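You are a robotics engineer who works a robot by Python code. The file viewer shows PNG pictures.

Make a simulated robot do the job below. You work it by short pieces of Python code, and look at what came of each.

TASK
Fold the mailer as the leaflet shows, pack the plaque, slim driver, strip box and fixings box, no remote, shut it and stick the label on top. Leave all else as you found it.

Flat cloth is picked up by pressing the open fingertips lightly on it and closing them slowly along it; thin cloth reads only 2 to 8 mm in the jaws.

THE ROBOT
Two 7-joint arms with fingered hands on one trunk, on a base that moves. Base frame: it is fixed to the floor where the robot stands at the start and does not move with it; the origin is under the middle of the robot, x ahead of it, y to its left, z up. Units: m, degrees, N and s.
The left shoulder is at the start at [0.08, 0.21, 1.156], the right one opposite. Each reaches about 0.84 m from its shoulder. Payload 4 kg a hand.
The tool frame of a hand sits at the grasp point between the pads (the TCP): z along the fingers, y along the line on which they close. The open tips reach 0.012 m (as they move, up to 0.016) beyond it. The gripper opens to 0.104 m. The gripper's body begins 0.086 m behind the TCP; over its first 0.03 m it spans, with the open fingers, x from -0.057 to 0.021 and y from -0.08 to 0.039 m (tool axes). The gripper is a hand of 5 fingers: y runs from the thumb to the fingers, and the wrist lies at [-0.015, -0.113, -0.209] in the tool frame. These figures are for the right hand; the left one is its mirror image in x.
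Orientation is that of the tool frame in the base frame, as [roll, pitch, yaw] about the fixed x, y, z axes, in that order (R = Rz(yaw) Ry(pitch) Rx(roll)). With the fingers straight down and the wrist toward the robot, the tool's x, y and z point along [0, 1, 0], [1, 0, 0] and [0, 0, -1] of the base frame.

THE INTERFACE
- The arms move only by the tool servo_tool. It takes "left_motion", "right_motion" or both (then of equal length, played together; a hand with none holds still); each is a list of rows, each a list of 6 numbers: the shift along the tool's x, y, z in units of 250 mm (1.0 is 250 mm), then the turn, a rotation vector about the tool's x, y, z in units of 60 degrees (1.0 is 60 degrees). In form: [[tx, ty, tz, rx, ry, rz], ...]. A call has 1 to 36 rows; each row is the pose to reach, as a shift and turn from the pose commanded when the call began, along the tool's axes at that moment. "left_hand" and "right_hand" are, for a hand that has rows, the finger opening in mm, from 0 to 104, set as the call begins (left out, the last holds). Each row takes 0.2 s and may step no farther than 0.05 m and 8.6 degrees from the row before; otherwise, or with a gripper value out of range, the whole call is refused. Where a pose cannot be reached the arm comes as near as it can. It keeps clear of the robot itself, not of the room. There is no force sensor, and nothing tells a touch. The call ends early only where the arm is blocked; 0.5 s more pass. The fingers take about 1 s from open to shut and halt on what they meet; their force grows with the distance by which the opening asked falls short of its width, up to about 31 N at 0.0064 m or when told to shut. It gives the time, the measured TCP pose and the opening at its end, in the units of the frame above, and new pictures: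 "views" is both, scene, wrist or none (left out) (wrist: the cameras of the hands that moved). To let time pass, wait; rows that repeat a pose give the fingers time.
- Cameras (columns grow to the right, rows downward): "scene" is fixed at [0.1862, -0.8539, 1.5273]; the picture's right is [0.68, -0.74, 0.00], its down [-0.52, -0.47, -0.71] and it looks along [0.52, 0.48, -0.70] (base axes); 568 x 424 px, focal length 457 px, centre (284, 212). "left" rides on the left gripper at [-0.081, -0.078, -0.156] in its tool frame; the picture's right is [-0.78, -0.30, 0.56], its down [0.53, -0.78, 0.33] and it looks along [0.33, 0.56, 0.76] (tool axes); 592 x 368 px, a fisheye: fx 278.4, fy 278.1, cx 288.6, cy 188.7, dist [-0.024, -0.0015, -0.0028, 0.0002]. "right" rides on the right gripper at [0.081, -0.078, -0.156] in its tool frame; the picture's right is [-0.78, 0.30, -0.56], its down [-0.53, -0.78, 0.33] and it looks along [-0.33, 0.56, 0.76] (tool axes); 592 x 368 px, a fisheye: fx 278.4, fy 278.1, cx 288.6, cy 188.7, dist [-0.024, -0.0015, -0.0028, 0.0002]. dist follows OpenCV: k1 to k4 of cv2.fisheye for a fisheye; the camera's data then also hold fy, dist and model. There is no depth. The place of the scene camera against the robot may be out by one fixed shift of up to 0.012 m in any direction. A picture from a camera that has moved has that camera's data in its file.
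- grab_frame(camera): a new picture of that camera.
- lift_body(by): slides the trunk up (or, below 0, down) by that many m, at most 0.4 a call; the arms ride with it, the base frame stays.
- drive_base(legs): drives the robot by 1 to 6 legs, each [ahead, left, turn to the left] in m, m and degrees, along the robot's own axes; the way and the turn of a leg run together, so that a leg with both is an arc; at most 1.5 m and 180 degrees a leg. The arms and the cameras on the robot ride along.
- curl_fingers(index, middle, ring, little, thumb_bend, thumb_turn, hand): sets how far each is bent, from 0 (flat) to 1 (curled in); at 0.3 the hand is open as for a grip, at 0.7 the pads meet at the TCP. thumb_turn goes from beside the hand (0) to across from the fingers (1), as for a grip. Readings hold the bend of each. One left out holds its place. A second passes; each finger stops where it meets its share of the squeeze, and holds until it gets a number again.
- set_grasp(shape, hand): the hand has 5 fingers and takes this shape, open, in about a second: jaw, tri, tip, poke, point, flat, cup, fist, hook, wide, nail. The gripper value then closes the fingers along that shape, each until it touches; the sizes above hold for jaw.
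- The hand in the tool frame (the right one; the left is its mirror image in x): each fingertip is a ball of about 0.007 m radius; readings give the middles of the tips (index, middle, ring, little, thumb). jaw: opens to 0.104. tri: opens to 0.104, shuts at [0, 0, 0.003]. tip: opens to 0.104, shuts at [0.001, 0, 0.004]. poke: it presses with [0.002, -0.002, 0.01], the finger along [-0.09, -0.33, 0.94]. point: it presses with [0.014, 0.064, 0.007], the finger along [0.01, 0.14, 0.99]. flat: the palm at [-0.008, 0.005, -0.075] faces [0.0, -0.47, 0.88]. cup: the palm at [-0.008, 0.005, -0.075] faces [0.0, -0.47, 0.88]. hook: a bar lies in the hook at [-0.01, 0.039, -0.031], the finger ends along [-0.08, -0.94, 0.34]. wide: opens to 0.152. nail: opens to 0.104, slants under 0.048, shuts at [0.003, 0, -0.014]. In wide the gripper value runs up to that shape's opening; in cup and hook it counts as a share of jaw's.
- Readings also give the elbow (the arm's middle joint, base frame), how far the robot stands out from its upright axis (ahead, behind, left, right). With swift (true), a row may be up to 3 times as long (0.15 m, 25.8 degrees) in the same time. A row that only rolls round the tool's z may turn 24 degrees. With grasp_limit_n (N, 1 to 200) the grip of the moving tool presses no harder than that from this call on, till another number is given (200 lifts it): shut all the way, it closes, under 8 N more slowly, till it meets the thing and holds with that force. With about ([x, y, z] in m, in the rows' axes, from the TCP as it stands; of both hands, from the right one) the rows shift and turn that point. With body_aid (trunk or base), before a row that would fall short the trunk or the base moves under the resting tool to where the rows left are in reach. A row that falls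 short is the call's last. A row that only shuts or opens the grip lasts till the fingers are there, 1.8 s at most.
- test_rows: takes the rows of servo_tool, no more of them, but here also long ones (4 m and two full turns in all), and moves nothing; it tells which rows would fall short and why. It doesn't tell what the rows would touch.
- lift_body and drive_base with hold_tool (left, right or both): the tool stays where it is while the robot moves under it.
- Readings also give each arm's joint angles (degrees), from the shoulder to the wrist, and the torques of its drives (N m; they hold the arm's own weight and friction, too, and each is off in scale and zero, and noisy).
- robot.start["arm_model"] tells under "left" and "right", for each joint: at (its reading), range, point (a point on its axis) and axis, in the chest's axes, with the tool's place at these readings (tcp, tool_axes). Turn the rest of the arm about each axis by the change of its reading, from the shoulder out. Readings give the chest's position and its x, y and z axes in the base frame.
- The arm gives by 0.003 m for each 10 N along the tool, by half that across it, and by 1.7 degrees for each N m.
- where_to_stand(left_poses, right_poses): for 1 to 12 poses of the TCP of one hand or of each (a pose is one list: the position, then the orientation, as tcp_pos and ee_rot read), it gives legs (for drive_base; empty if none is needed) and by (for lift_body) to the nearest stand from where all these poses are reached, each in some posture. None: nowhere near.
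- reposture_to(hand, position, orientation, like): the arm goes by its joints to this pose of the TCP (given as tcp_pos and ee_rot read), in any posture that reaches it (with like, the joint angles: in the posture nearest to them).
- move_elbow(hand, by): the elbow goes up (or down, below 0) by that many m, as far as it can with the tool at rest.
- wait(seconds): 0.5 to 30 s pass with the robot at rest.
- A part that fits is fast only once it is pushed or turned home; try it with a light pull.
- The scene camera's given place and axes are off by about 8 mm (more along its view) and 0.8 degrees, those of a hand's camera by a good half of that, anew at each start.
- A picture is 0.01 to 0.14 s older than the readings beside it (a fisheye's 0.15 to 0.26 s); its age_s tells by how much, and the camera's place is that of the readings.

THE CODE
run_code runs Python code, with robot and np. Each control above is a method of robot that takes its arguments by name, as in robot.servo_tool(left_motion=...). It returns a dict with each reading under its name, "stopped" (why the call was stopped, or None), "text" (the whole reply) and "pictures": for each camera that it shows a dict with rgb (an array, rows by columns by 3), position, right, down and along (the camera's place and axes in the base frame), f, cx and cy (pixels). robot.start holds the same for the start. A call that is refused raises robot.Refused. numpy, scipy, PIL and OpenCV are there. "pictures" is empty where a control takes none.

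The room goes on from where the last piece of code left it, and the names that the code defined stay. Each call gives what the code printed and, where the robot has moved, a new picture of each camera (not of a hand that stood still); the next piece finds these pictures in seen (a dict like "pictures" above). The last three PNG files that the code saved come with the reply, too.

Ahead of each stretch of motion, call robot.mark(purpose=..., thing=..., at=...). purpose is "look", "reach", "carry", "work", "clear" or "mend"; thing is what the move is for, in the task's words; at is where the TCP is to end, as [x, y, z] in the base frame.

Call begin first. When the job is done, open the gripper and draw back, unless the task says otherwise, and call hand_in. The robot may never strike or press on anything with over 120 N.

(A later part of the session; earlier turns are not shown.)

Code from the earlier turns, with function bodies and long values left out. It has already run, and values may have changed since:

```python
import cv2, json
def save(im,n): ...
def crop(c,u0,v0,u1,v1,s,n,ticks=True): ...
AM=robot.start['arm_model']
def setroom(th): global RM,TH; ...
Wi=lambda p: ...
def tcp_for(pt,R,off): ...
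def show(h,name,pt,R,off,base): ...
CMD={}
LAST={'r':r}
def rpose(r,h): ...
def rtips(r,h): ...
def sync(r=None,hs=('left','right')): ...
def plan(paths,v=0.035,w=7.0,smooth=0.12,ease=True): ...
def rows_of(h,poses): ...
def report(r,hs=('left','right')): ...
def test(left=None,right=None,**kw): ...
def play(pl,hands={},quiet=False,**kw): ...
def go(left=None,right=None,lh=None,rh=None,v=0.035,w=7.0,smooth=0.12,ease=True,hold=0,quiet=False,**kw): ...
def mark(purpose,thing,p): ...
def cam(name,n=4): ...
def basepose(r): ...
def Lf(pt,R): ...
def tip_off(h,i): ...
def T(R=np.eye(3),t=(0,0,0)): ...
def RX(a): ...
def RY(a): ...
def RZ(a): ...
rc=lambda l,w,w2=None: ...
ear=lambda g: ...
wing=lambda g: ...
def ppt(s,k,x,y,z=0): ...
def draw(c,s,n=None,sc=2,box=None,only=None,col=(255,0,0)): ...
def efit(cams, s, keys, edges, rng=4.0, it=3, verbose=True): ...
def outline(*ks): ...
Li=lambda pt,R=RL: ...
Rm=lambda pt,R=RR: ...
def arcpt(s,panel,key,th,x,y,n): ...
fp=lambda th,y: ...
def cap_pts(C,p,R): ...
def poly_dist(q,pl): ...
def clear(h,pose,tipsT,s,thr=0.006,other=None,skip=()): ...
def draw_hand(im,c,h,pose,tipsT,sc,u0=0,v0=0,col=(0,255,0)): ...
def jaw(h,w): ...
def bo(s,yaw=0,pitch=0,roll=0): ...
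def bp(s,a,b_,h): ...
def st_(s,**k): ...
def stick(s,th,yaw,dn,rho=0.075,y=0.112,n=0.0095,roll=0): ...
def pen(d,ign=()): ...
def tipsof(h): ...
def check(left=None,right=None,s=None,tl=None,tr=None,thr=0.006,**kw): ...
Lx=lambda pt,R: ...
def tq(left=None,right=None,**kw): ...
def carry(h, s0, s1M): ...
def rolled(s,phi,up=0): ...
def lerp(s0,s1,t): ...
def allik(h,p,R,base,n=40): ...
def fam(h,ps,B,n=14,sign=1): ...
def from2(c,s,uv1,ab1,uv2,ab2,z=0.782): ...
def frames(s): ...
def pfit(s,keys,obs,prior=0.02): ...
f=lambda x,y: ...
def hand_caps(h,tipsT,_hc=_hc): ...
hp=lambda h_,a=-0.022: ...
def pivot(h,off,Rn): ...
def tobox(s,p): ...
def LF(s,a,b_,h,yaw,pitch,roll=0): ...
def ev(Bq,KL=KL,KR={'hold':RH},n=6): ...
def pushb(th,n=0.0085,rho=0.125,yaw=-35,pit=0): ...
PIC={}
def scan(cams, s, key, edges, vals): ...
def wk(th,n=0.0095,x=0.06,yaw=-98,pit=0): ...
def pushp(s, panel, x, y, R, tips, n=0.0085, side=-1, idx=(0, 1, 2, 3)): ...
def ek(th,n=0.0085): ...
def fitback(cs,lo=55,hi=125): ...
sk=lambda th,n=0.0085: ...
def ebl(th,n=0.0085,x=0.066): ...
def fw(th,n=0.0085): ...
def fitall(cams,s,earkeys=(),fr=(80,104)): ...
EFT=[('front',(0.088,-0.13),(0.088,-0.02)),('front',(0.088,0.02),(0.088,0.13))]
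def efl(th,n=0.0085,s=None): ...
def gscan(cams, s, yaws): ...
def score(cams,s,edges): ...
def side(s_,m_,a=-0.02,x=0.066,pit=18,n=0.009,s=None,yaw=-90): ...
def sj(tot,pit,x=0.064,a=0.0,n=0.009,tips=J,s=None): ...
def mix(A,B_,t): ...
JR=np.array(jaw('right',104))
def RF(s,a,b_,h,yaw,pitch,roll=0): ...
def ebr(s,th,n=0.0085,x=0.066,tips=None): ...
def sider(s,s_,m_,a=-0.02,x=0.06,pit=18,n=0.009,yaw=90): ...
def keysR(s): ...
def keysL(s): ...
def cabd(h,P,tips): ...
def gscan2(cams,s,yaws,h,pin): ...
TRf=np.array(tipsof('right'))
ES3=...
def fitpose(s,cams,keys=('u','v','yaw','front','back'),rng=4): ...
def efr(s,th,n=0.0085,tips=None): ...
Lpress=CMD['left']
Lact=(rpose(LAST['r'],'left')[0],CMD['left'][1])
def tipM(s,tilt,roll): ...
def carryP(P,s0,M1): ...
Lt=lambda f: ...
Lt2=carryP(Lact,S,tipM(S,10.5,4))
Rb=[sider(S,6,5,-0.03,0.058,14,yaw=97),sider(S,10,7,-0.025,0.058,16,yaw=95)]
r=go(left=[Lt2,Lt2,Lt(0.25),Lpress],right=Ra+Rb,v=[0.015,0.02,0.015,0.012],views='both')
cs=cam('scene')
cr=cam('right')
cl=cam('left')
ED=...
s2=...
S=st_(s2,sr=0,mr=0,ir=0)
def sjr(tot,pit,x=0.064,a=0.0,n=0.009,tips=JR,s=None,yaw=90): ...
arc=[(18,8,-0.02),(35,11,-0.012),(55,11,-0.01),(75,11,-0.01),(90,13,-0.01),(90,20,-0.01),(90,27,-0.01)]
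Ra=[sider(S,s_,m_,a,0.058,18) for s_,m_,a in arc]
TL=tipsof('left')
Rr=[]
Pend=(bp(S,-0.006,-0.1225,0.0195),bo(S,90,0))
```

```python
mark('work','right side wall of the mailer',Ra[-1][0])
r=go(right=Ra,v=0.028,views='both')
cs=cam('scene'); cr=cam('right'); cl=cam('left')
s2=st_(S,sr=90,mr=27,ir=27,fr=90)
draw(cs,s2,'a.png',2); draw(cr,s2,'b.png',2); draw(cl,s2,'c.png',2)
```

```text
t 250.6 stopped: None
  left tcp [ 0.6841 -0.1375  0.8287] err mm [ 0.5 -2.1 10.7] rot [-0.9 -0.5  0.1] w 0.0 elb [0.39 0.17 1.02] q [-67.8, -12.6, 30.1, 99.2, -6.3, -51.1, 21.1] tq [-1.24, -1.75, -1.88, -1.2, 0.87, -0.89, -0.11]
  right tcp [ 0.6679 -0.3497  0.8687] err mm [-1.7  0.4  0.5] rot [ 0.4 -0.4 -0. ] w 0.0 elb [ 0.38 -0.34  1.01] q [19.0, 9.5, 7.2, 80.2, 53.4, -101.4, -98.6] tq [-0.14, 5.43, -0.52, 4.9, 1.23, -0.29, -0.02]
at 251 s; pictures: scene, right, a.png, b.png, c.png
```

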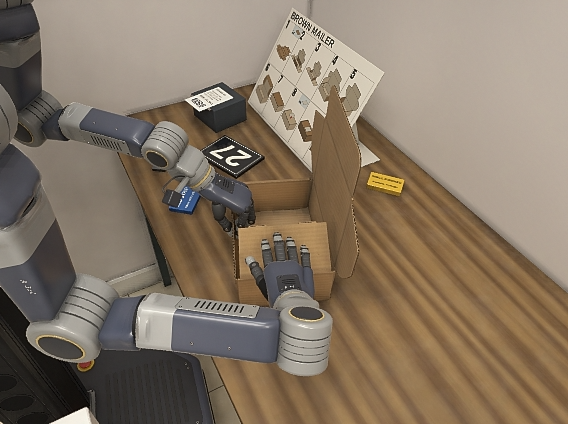

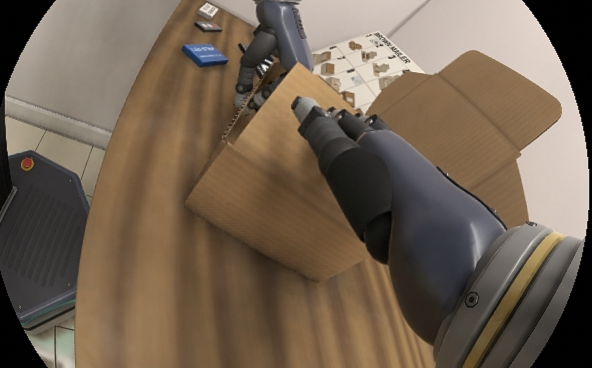

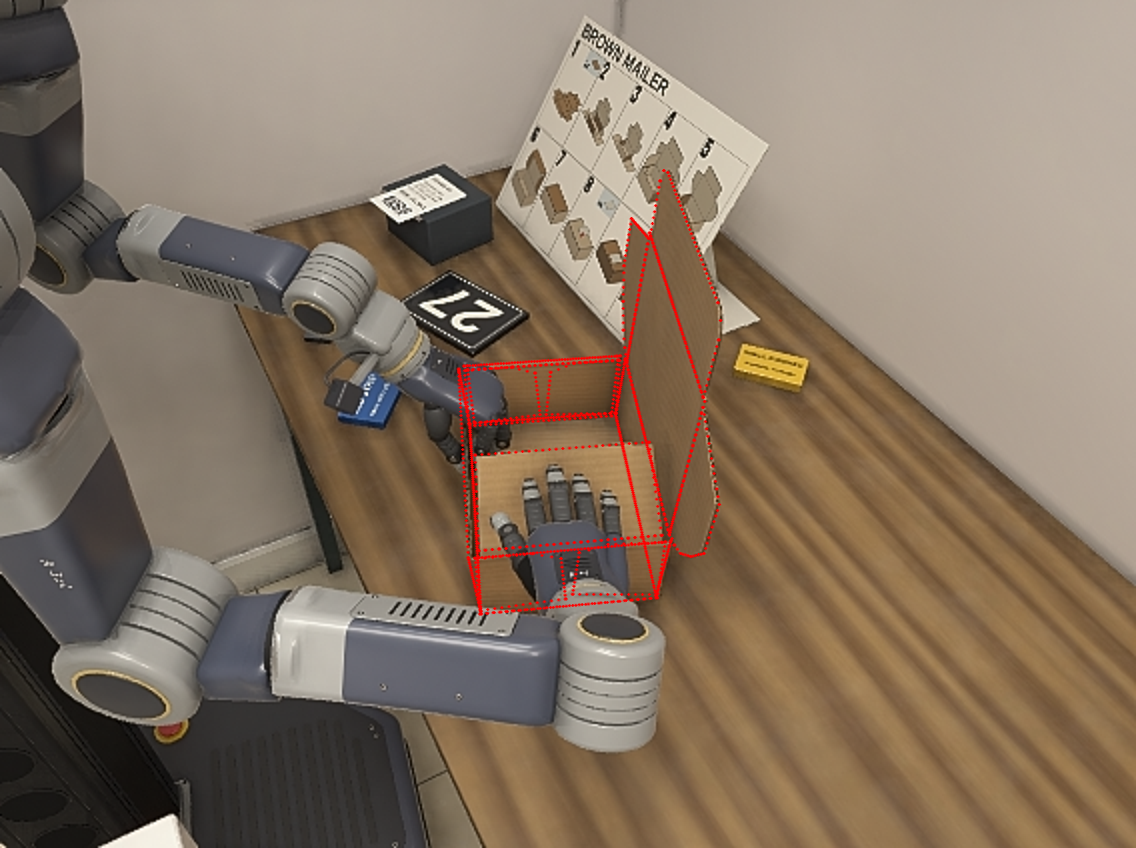

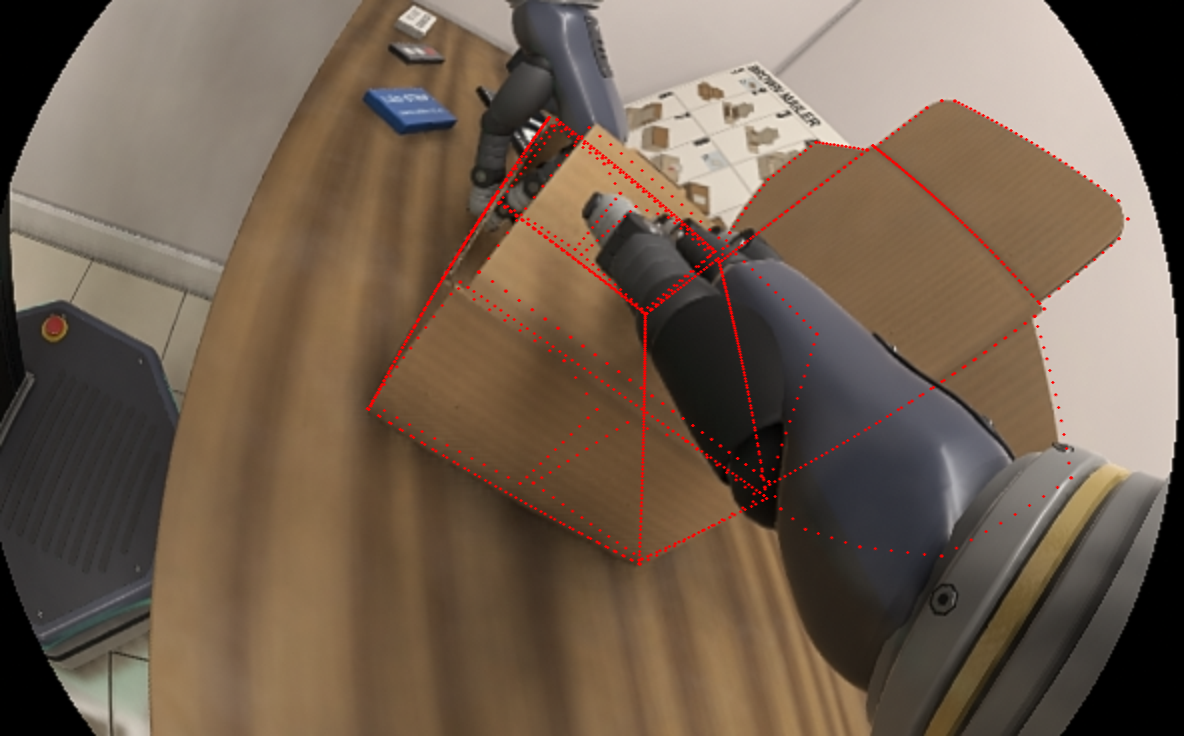

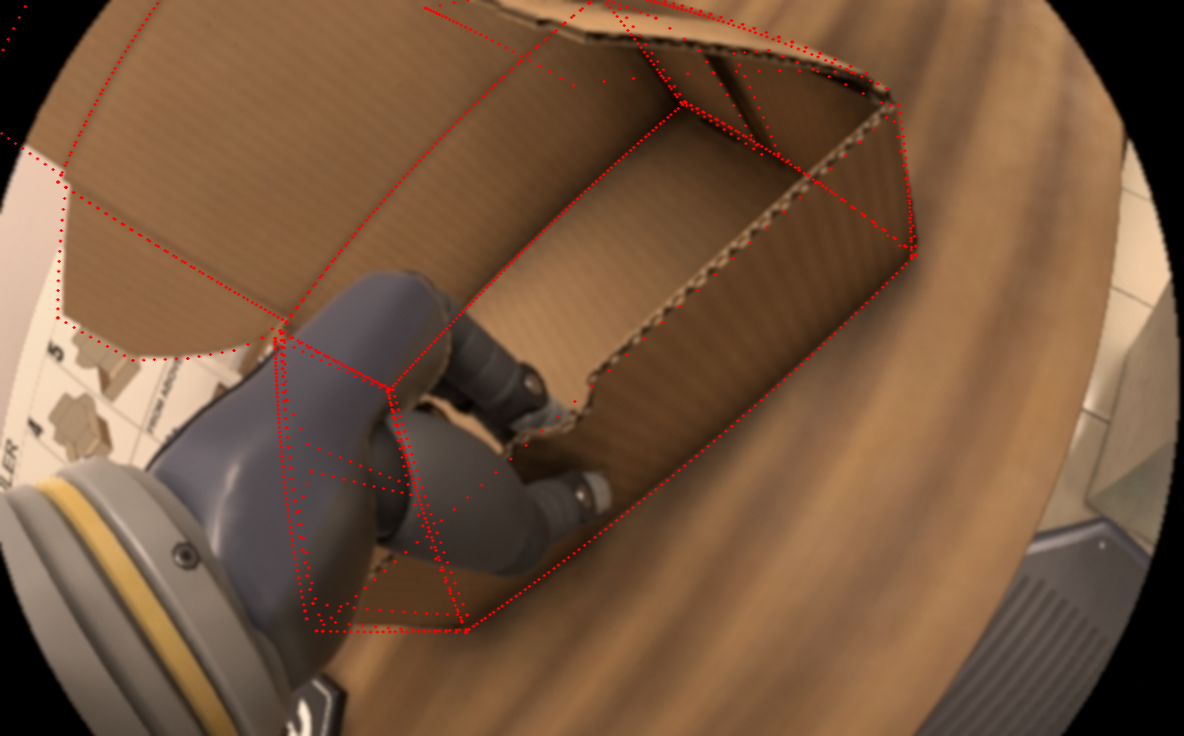

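```python
F0=frames(S)['floor'][:3,:3]
P1=(CMD['right'][0]+F0@[0,0.006,0.0145],CMD['right'][1])
mark('work','right inner side panel of the mailer',Rr[-1][0])
r=go(right=[P1],v=0.02,quiet=True)
r=robot.set_grasp(shape='jaw',hand='right'); LAST['r']=r; report(r,['right']); print(np.array(tipsof('right')).round(4))
cs=cam('scene'); cr=cam('right'); cl=cam('left')
s2=st_(S,sr=90,mr=27,ir=27,fr=90)
draw(cs,s2,'a.png',2); draw(cr,s2,'b.png',2); draw(cl,s2,'c.png',2)
```

```text
t 252.2 stopped: None
  right tcp [ 0.6699 -0.3449  0.8851] err mm [-1.9 -0.3  2.4] rot [ 0.4 -0.5  0.1] w 0.0974 elb [ 0.37 -0.34  1.01] q [18.3, 9.5, 6.9, 83.1, 54.2, -102.3, -95.8] tq [0.14, 5.78, -0.5, 4.59, 0.48, -0.11, 0.07]
[[ 0.0061  0.0625  0.001 ]
 [-0.0119  0.0672  0.0021]
 [-0.0281  0.0651 -0.0013]
 [-0.0438  0.0596 -0.0208]
 [ 0.0091 -0.0524  0.0045]]
at 253 s; pictures: scene, right, a.png, b.png, c.png
```

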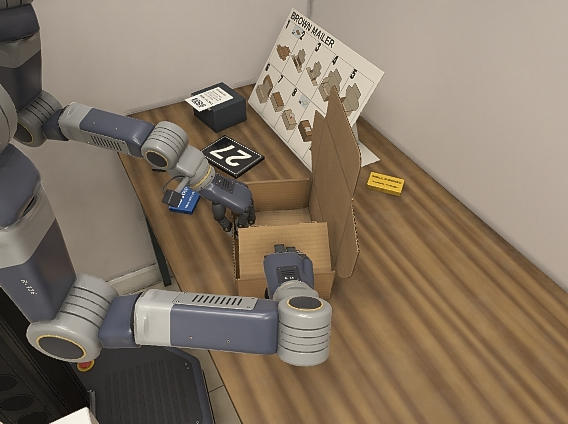

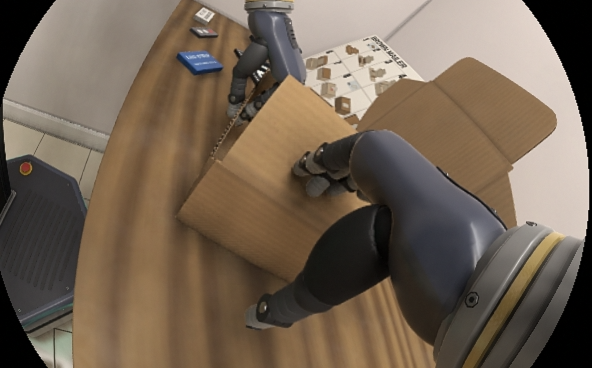

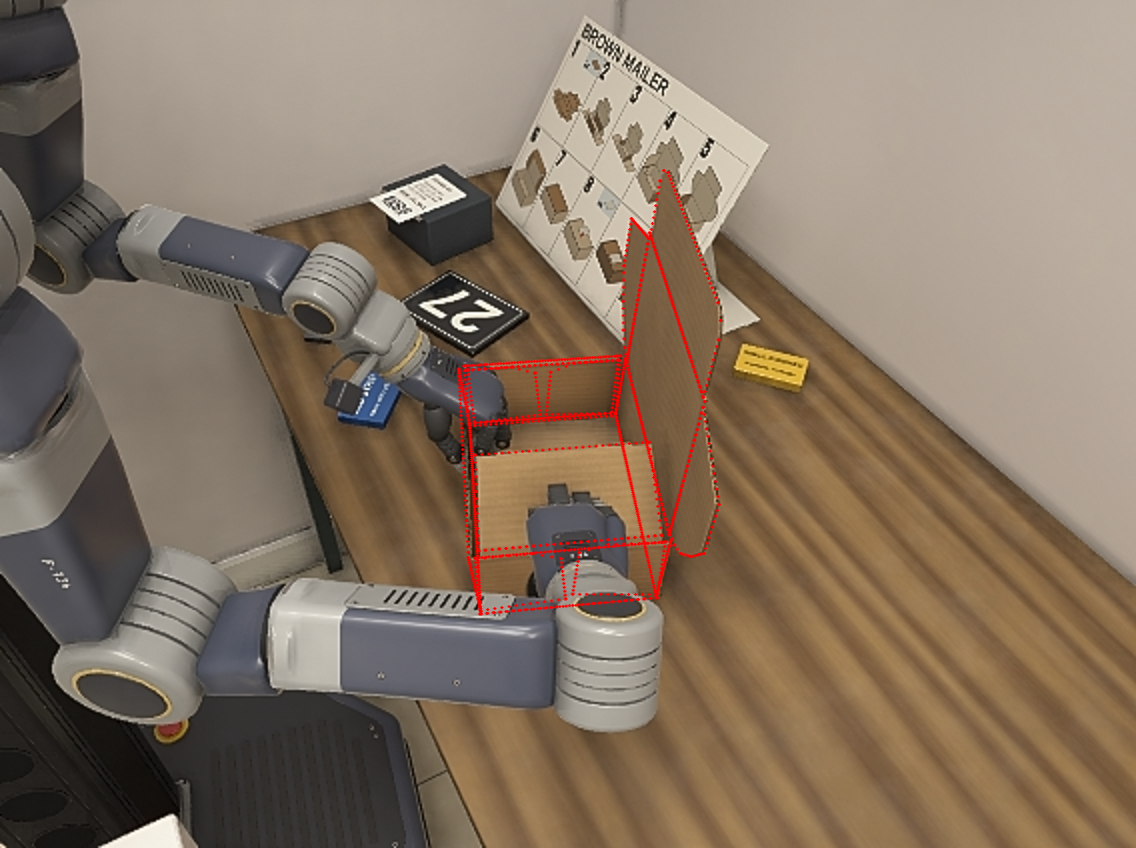

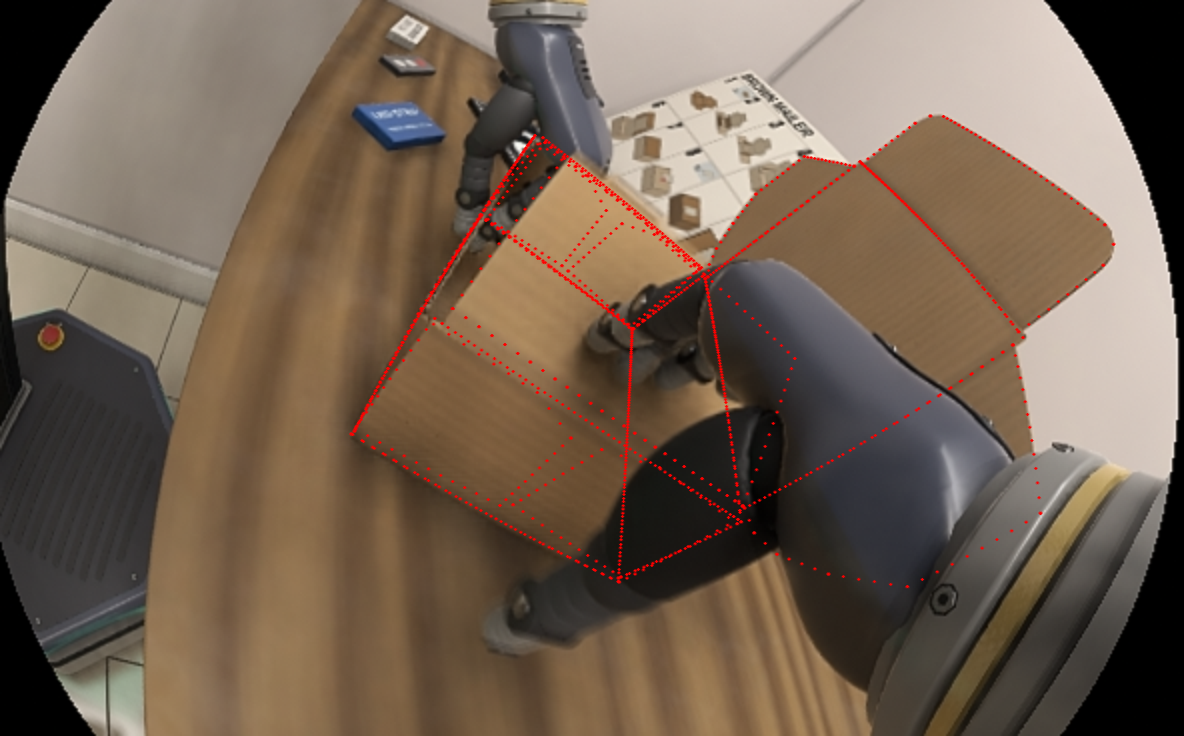

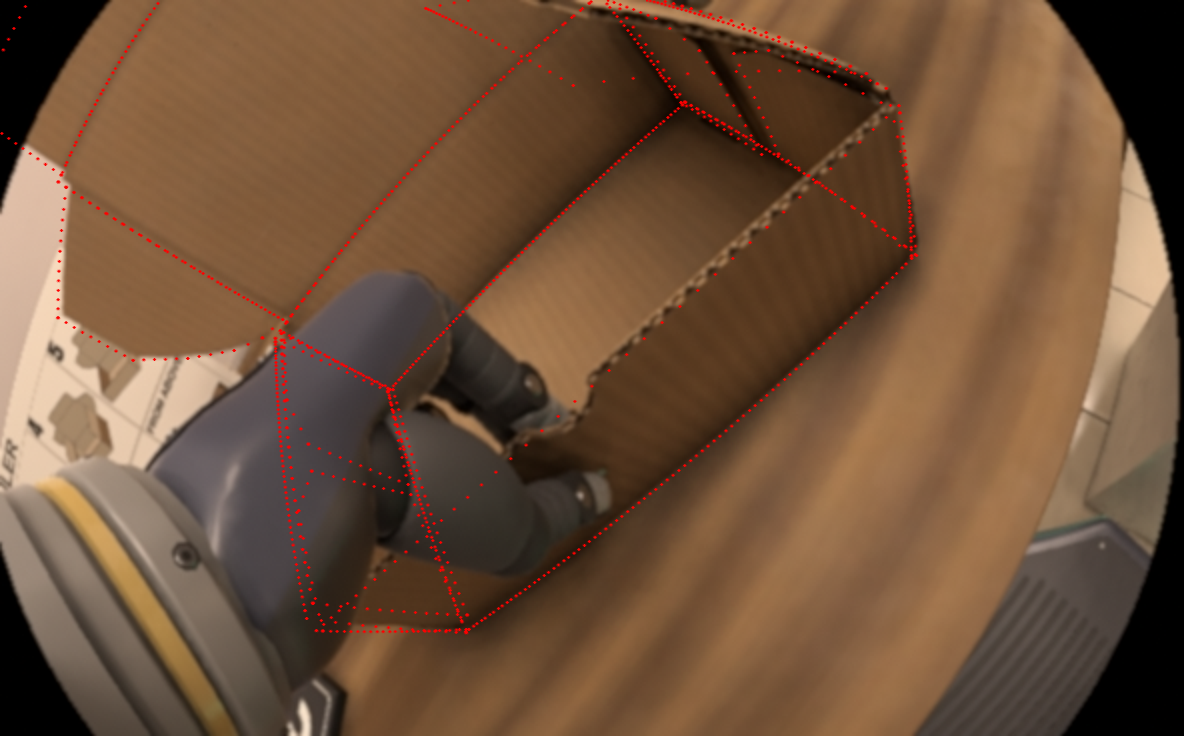

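```python
Rr=[sjr(tot,pit,x,a=0.003)[0] for tot,pit,x in ((62,20,.05),(80,18,.064),(100,11,.066))]+[(bp(S,-0.006,-0.1225,0.052),bo(S,90,0))]
mark('work','right inner side panel of the mailer',Rr[-1][0])
r=go(right=Rr,v=0.018,w=6,quiet=True)
r=robot.curl_fingers(index=0.55,middle=0.55,ring=0.55,little=0.55,hand='right'); LAST['r']=r; report(r); print(np.array(tipsof('right')).round(4)); print({k:v for k,v in r.items() if 'bend' in k})
cs=cam('scene'); cr=cam('right'); cl=cam('left')
s2=st_(S,sr=90,mr=85,ir=55,fr=90)
draw(cs,s2,'a.png',2); draw(cr,s2,'b.png',2); draw(cl,s2,'c.png',2)
```

```text
t 256.3 stopped: None
  left tcp [ 0.6839 -0.1375  0.8287] err mm [ 0.3 -2.  10.7] rot [-1.  -0.5  0.2] w 0.0 elb [0.39 0.17 1.02] q [-67.8, -12.5, 30.1, 99.2, -6.3, -51.1, 21.1] tq [-0.35, -2.07, -1.35, -1.23, 0.51, -0.99, -0.17]
  right tcp [ 0.7059 -0.2986  0.8354] err mm [-0.5  1.8  1.4] rot [ 0.1 -0.4  0.3] w 0.0686 elb [ 0.38 -0.34  1.02] q [6.6, 11.5, -2.8, 80.4, 37.4, -86.5, -83.0] tq [1.54, 6.94, 0.51, 5.28, 0.14, -0.12, 0.02]
[[ 0.0059  0.024   0.0049]
 [-0.0114  0.0416  0.0046]
 [-0.0275  0.0199 -0.0009]
 [-0.0426  0.0311 -0.012 ]
 [ 0.     -0.0595  0.0006]]
{'left_bend': [0.69, 0.72, 0.72, 0.72, 0.69, 1.0], 'right_bend': [0.56, 0.43, 0.61, 0.53, 0.35, 0.98]}
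at 256 s; pictures: scene, right, a.png, b.png, c.png
```

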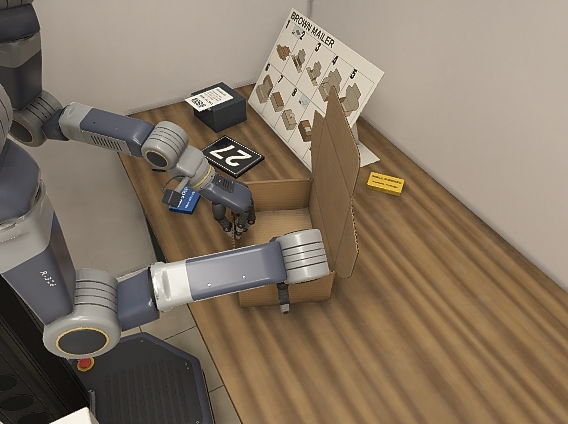

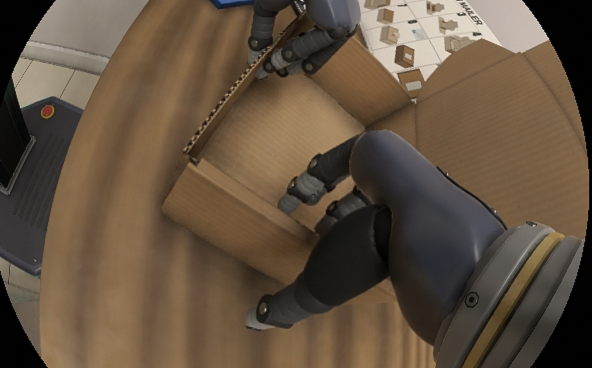

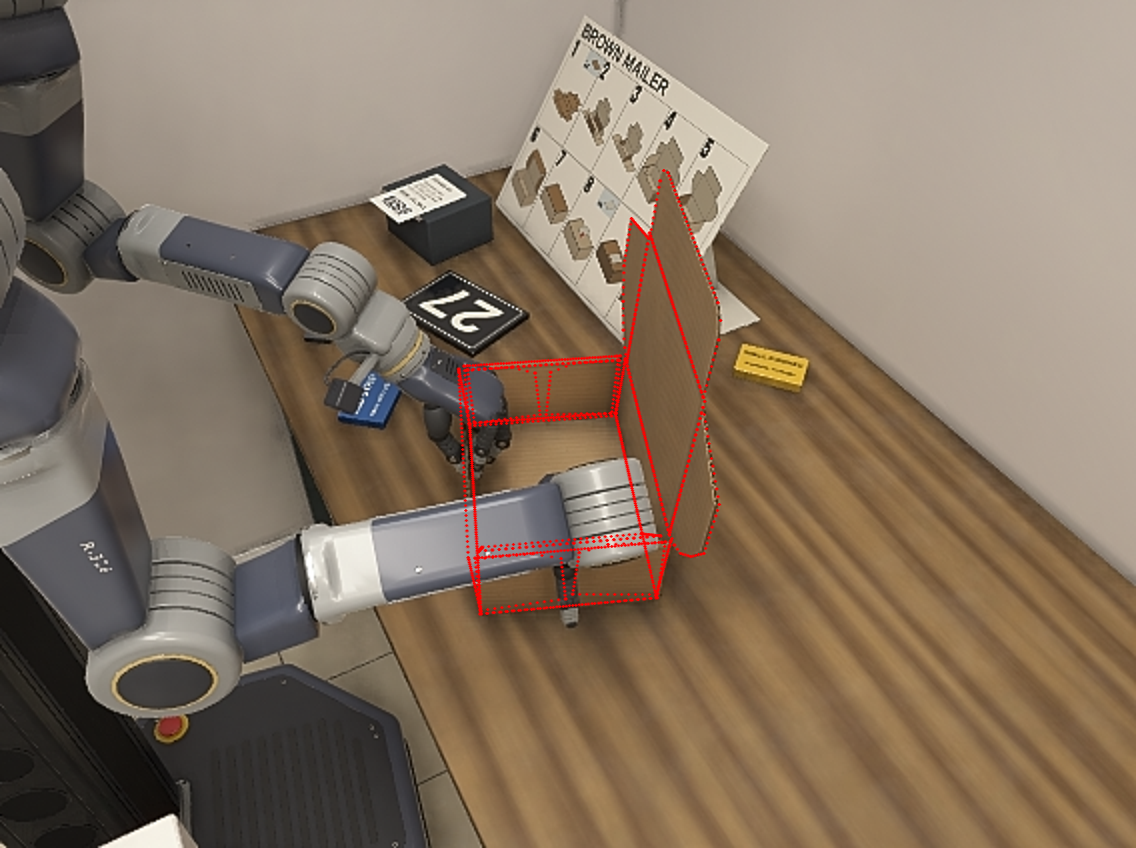

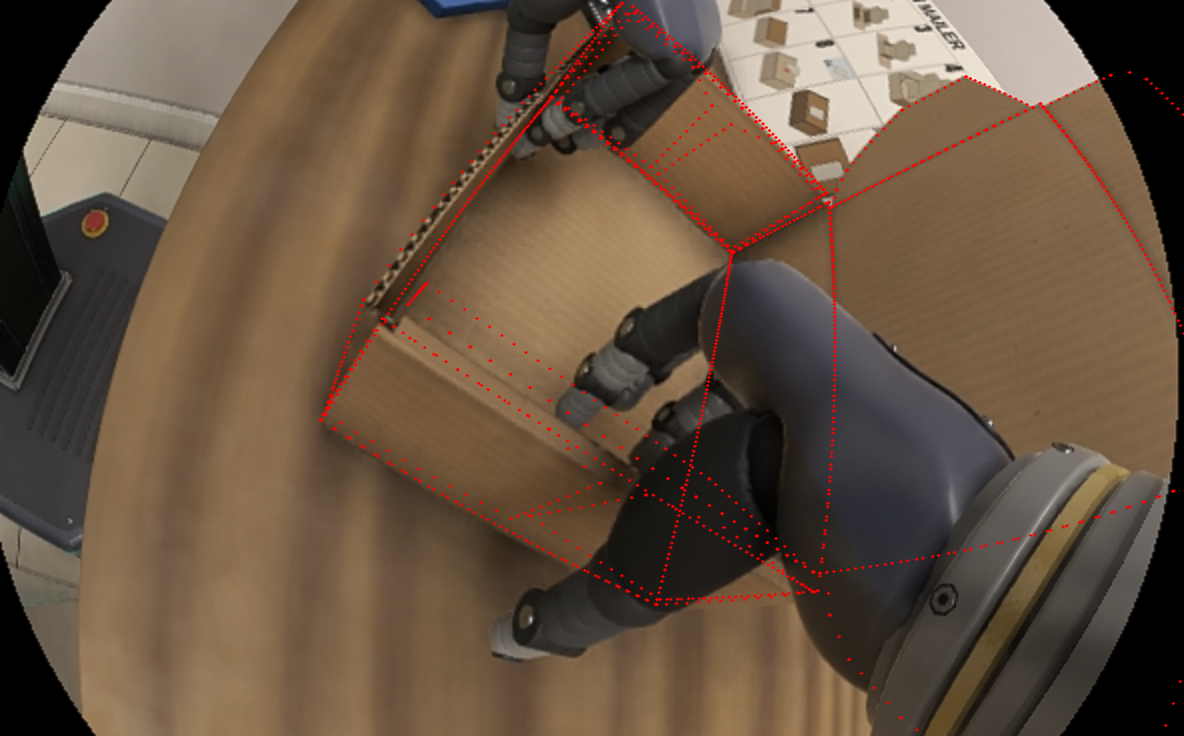

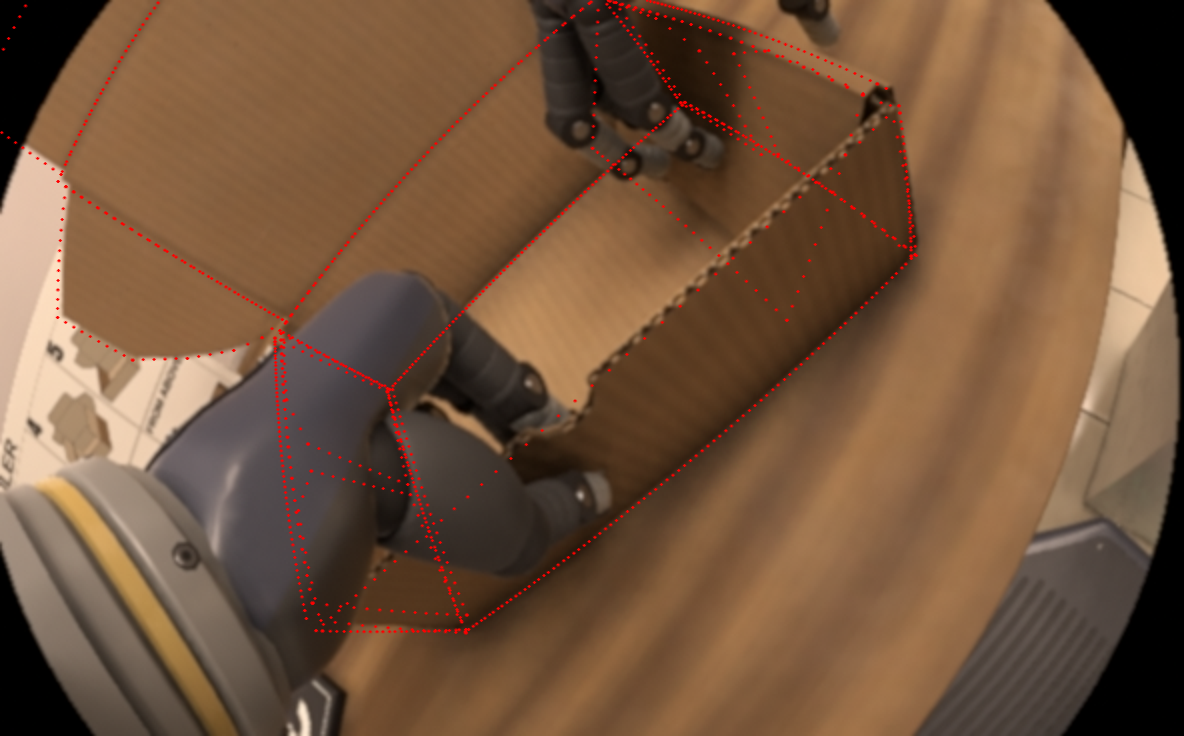

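```python
Pend=(bp(S,-0.006,-0.1225,0.0205),bo(S,90,0))
mark('work','right inner side panel of the mailer',Pend[0])
r=go(right=[Pend],v=0.012,quiet=True); print(np.array(tipsof('right')).round(4)); report(r,['right'])
r=robot.curl_fingers(index=0.9,middle=0.9,ring=0.9,little=0.9,thumb_bend=0.64,hand='right'); LAST['r']=r; report(r); print(np.array(tipsof('right')).round(4)); print({k:v for k,v in r.items() if 'bend' in k})
cs=cam('scene'); cr=cam('right'); cl=cam('left')
s2=st_(S,sr=90,mr=90,ir=90,fr=90,br=90)
draw(cs,s2,'a.png',2); draw(cr,s2,'b.png',2); draw(cl,s2,'c.png',2)
```

```text
[[ 0.006   0.0226  0.0062]
 [-0.0114  0.0416  0.0046]
 [-0.0283  0.0271 -0.0002]
 [-0.0414  0.0295 -0.0132]
 [ 0.     -0.0595  0.0006]]
t 257.6 stopped: None
  right tcp [ 0.7043 -0.2992  0.804 ] err mm [-2.1  1.1  1.5] rot [ 0.  -0.5  0.1] w 0.0678 elb [ 0.38 -0.34  1.01] q [6.6, 11.2, -2.8, 74.9, 37.7, -81.8, -86.4] tq [0.37, 5.84, -0.09, 5.15, 0.34, 0.04, 0.06]
t 258.9 stopped: None
  left tcp [ 0.6842 -0.137   0.8286] err mm [ 0.6 -1.5 10.6] rot [-0.9 -0.4  0. ] w 0.0 elb [0.39 0.17 1.02] q [-67.8, -12.6, 30.0, 99.2, -6.3, -51.1, 21.2] tq [0.08, -1.82, -1.09, -0.65, 0.4, -0.73, -0.16]
  right tcp [ 0.7026 -0.3009  0.8022] err mm [-3.7 -0.5 -0.3] rot [-0.1  0.2  0.5] w 0.0055 elb [ 0.39 -0.34  1.01] q [6.6, 11.4, -2.8, 74.3, 37.4, -82.1, -86.6] tq [-0.11, 8.6, -0.14, 6.4, 1.42, 0.64, 0.23]
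[[ 0.0069 -0.0001 -0.0015]
 [-0.0091 -0.0005 -0.0106]
 [-0.0255 -0.0012 -0.0102]
 [-0.0354 -0.0031 -0.0225]
 [ 0.0051 -0.0196  0.0036]]
{'left_bend': [0.69, 0.72, 0.72, 0.72, 0.69, 1.0], 'right_bend': [0.74, 0.76, 0.75, 0.77, 0.63, 0.99]}
at 259 s; pictures: scene, right, a.png, b.png, c.png
```

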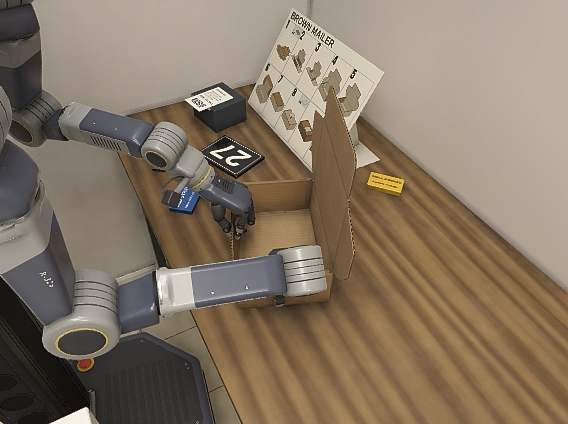

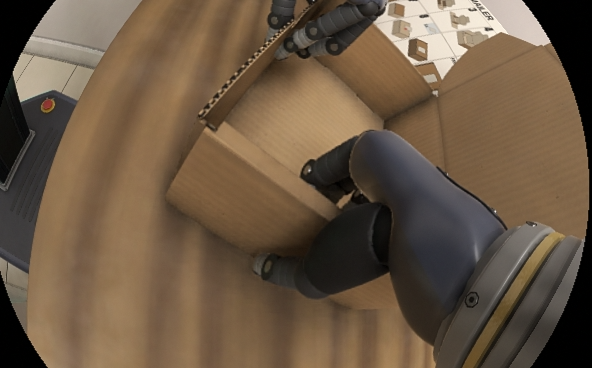

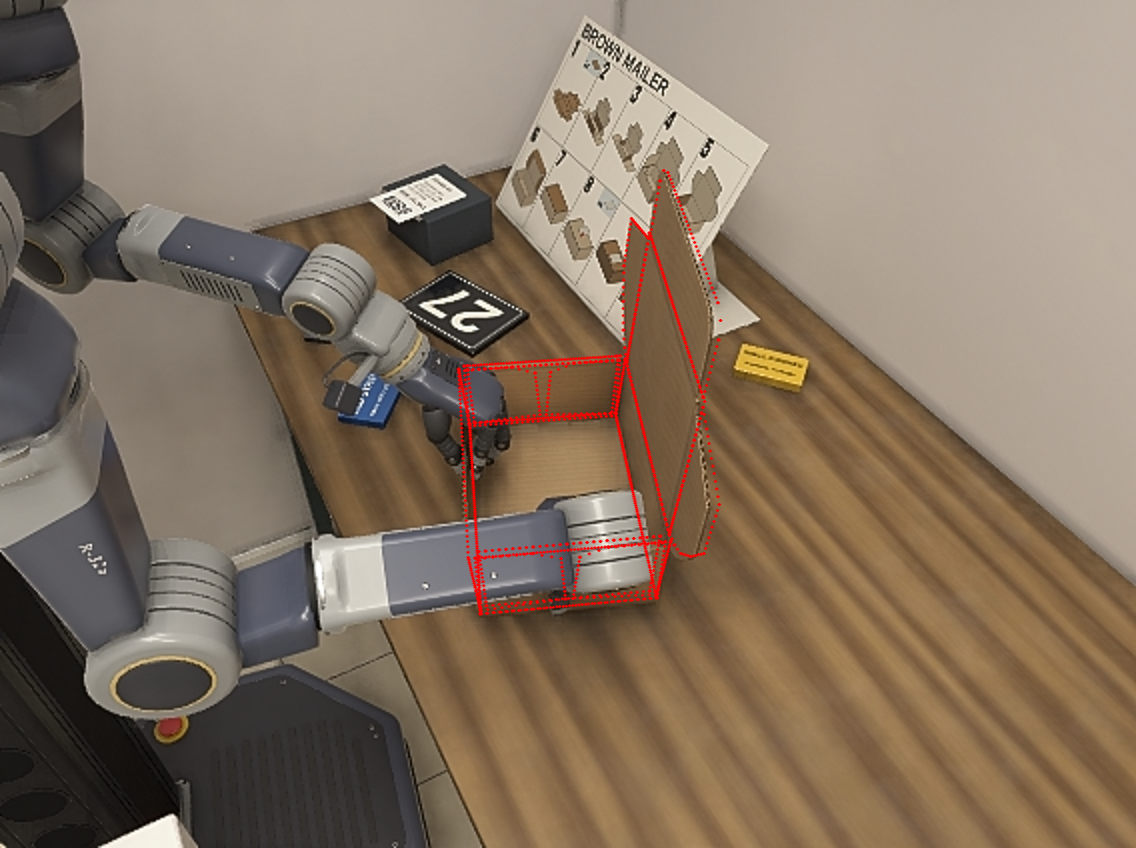

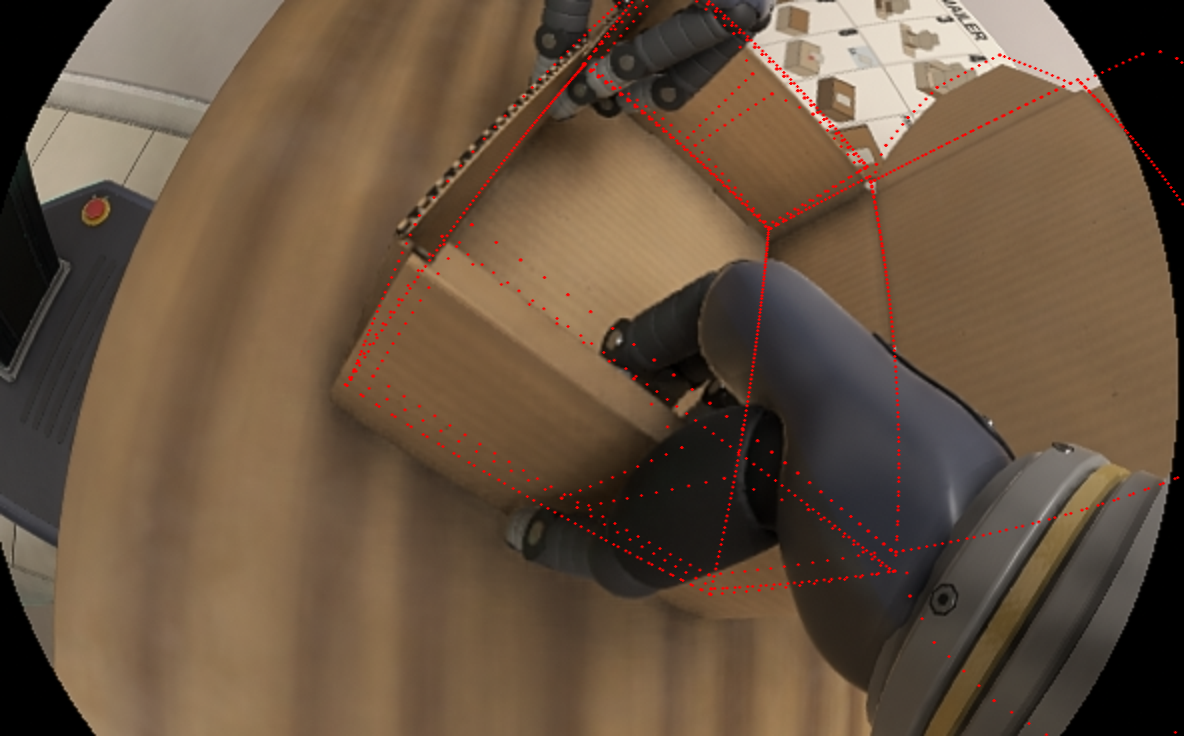

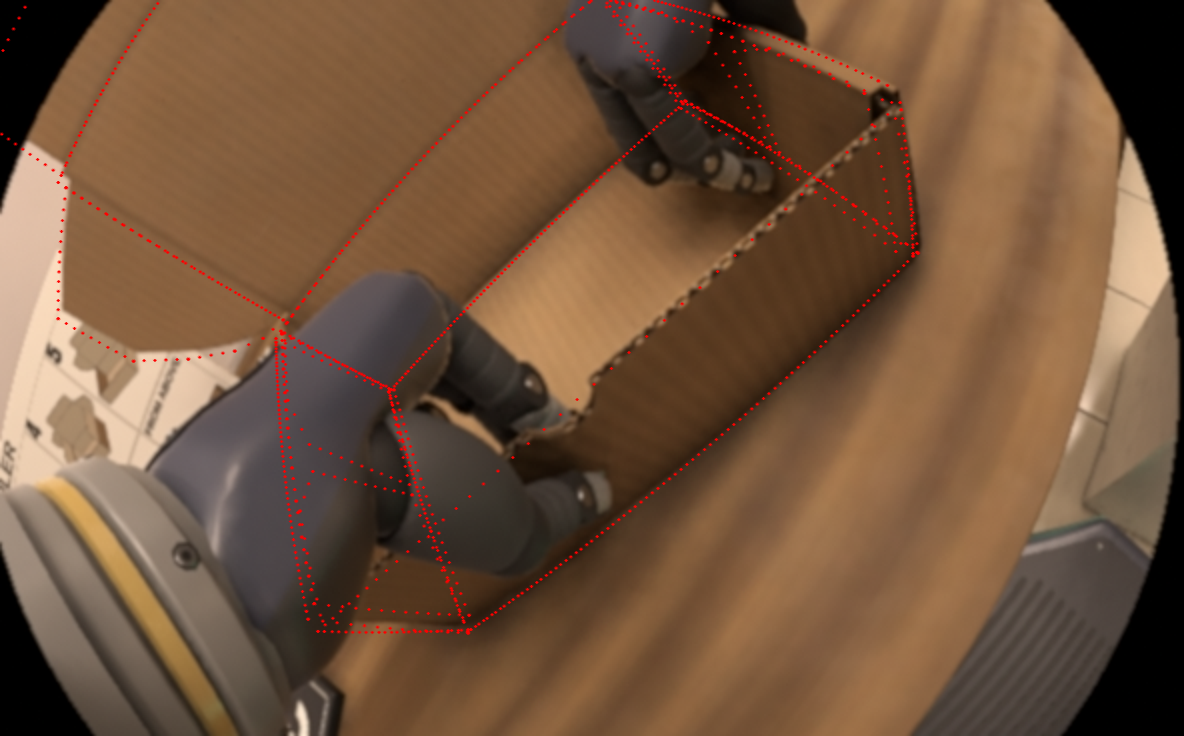

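```python
print(PIC.keys())
for k,c in PIC.items():
    try: print(k,Wi(c['position']).round(3),(RM.T@np.array(c['along'])).round(2))
    except Exception as e: print(k,e)
ims=[PIC[k]['rgb'] for k in ('l1','l2','l3')]
for im,n in zip(ims,'abc'): save(cv2.resize(im,None,fx=2,fy=2,interpolation=cv2.INTER_CUBIC),n+'.png')
```

```text
dict_keys(['l1', 's1', 'l2', 'l3', 's3', 'r1'])
l1 [0.489 0.072 0.976] [ 0.56 -0.36 -0.74]
s1 [ 0.452 -0.755  1.54 ] [ 0.35  0.62 -0.7 ]
l2 [0.577 0.011 0.963] [ 0.38 -0.37 -0.85]
l3 [0.557 0.035 1.06 ] [ 0.63 -0.1  -0.77]
s3 [ 0.452 -0.755  1.54 ] [ 0.35  0.62 -0.7 ]
r1 [ 0.678 -0.54   0.965] [ 0.41  0.31 -0.86]
at 259 s; pictures: a.png, b.png, c.png
```

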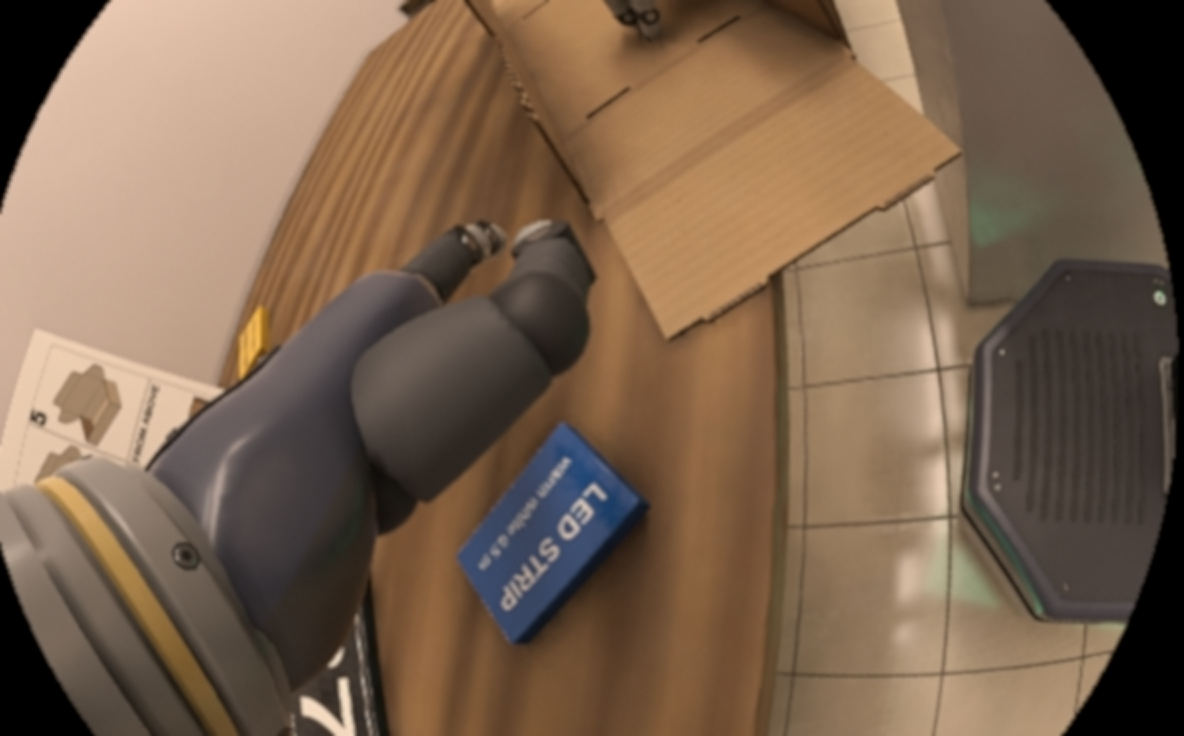

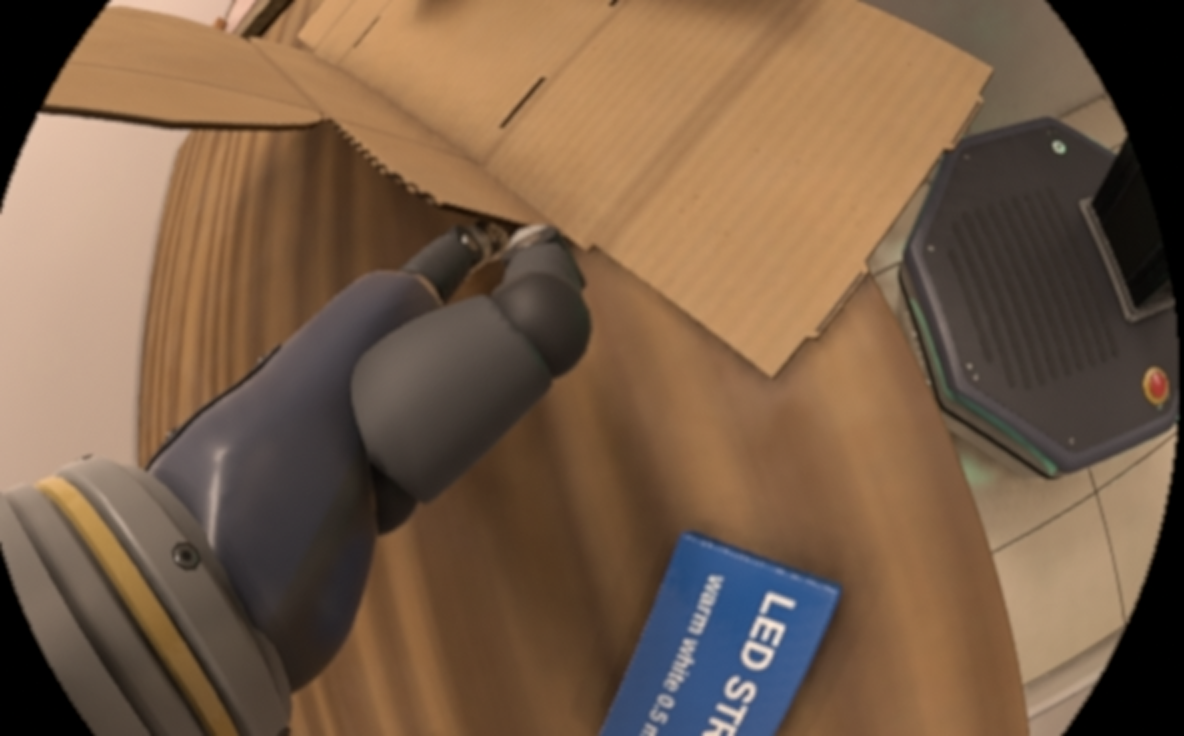

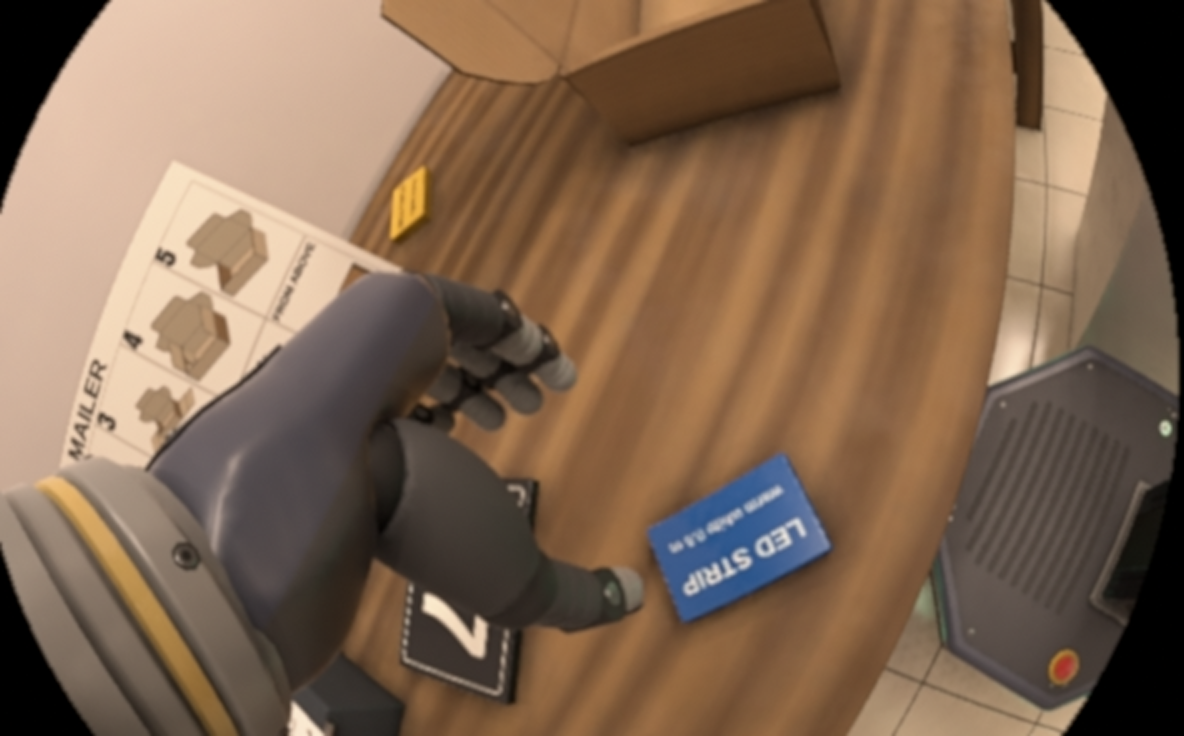

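```python
cs=cam('scene',10); PIC['s4']=cs; PIC['r4']=cr
s3=PIC['s3']
print([ (k,np.round(PIC[k]['rgb'][140:175,200:265].mean())) for k in ('s1','s3','s4')])
crop(cs,180,75,275,185,9,'a.png'); crop(PIC['s3'],120,110,240,225,8,'b.png'); crop(cs,340,120,420,205,10,'c.png')
```

```text
[('s1', np.float64(89.0)), ('s3', np.float64(80.0)), ('s4', np.float64(89.0))]
at 259 s; pictures: a.png, b.png, c.png
```

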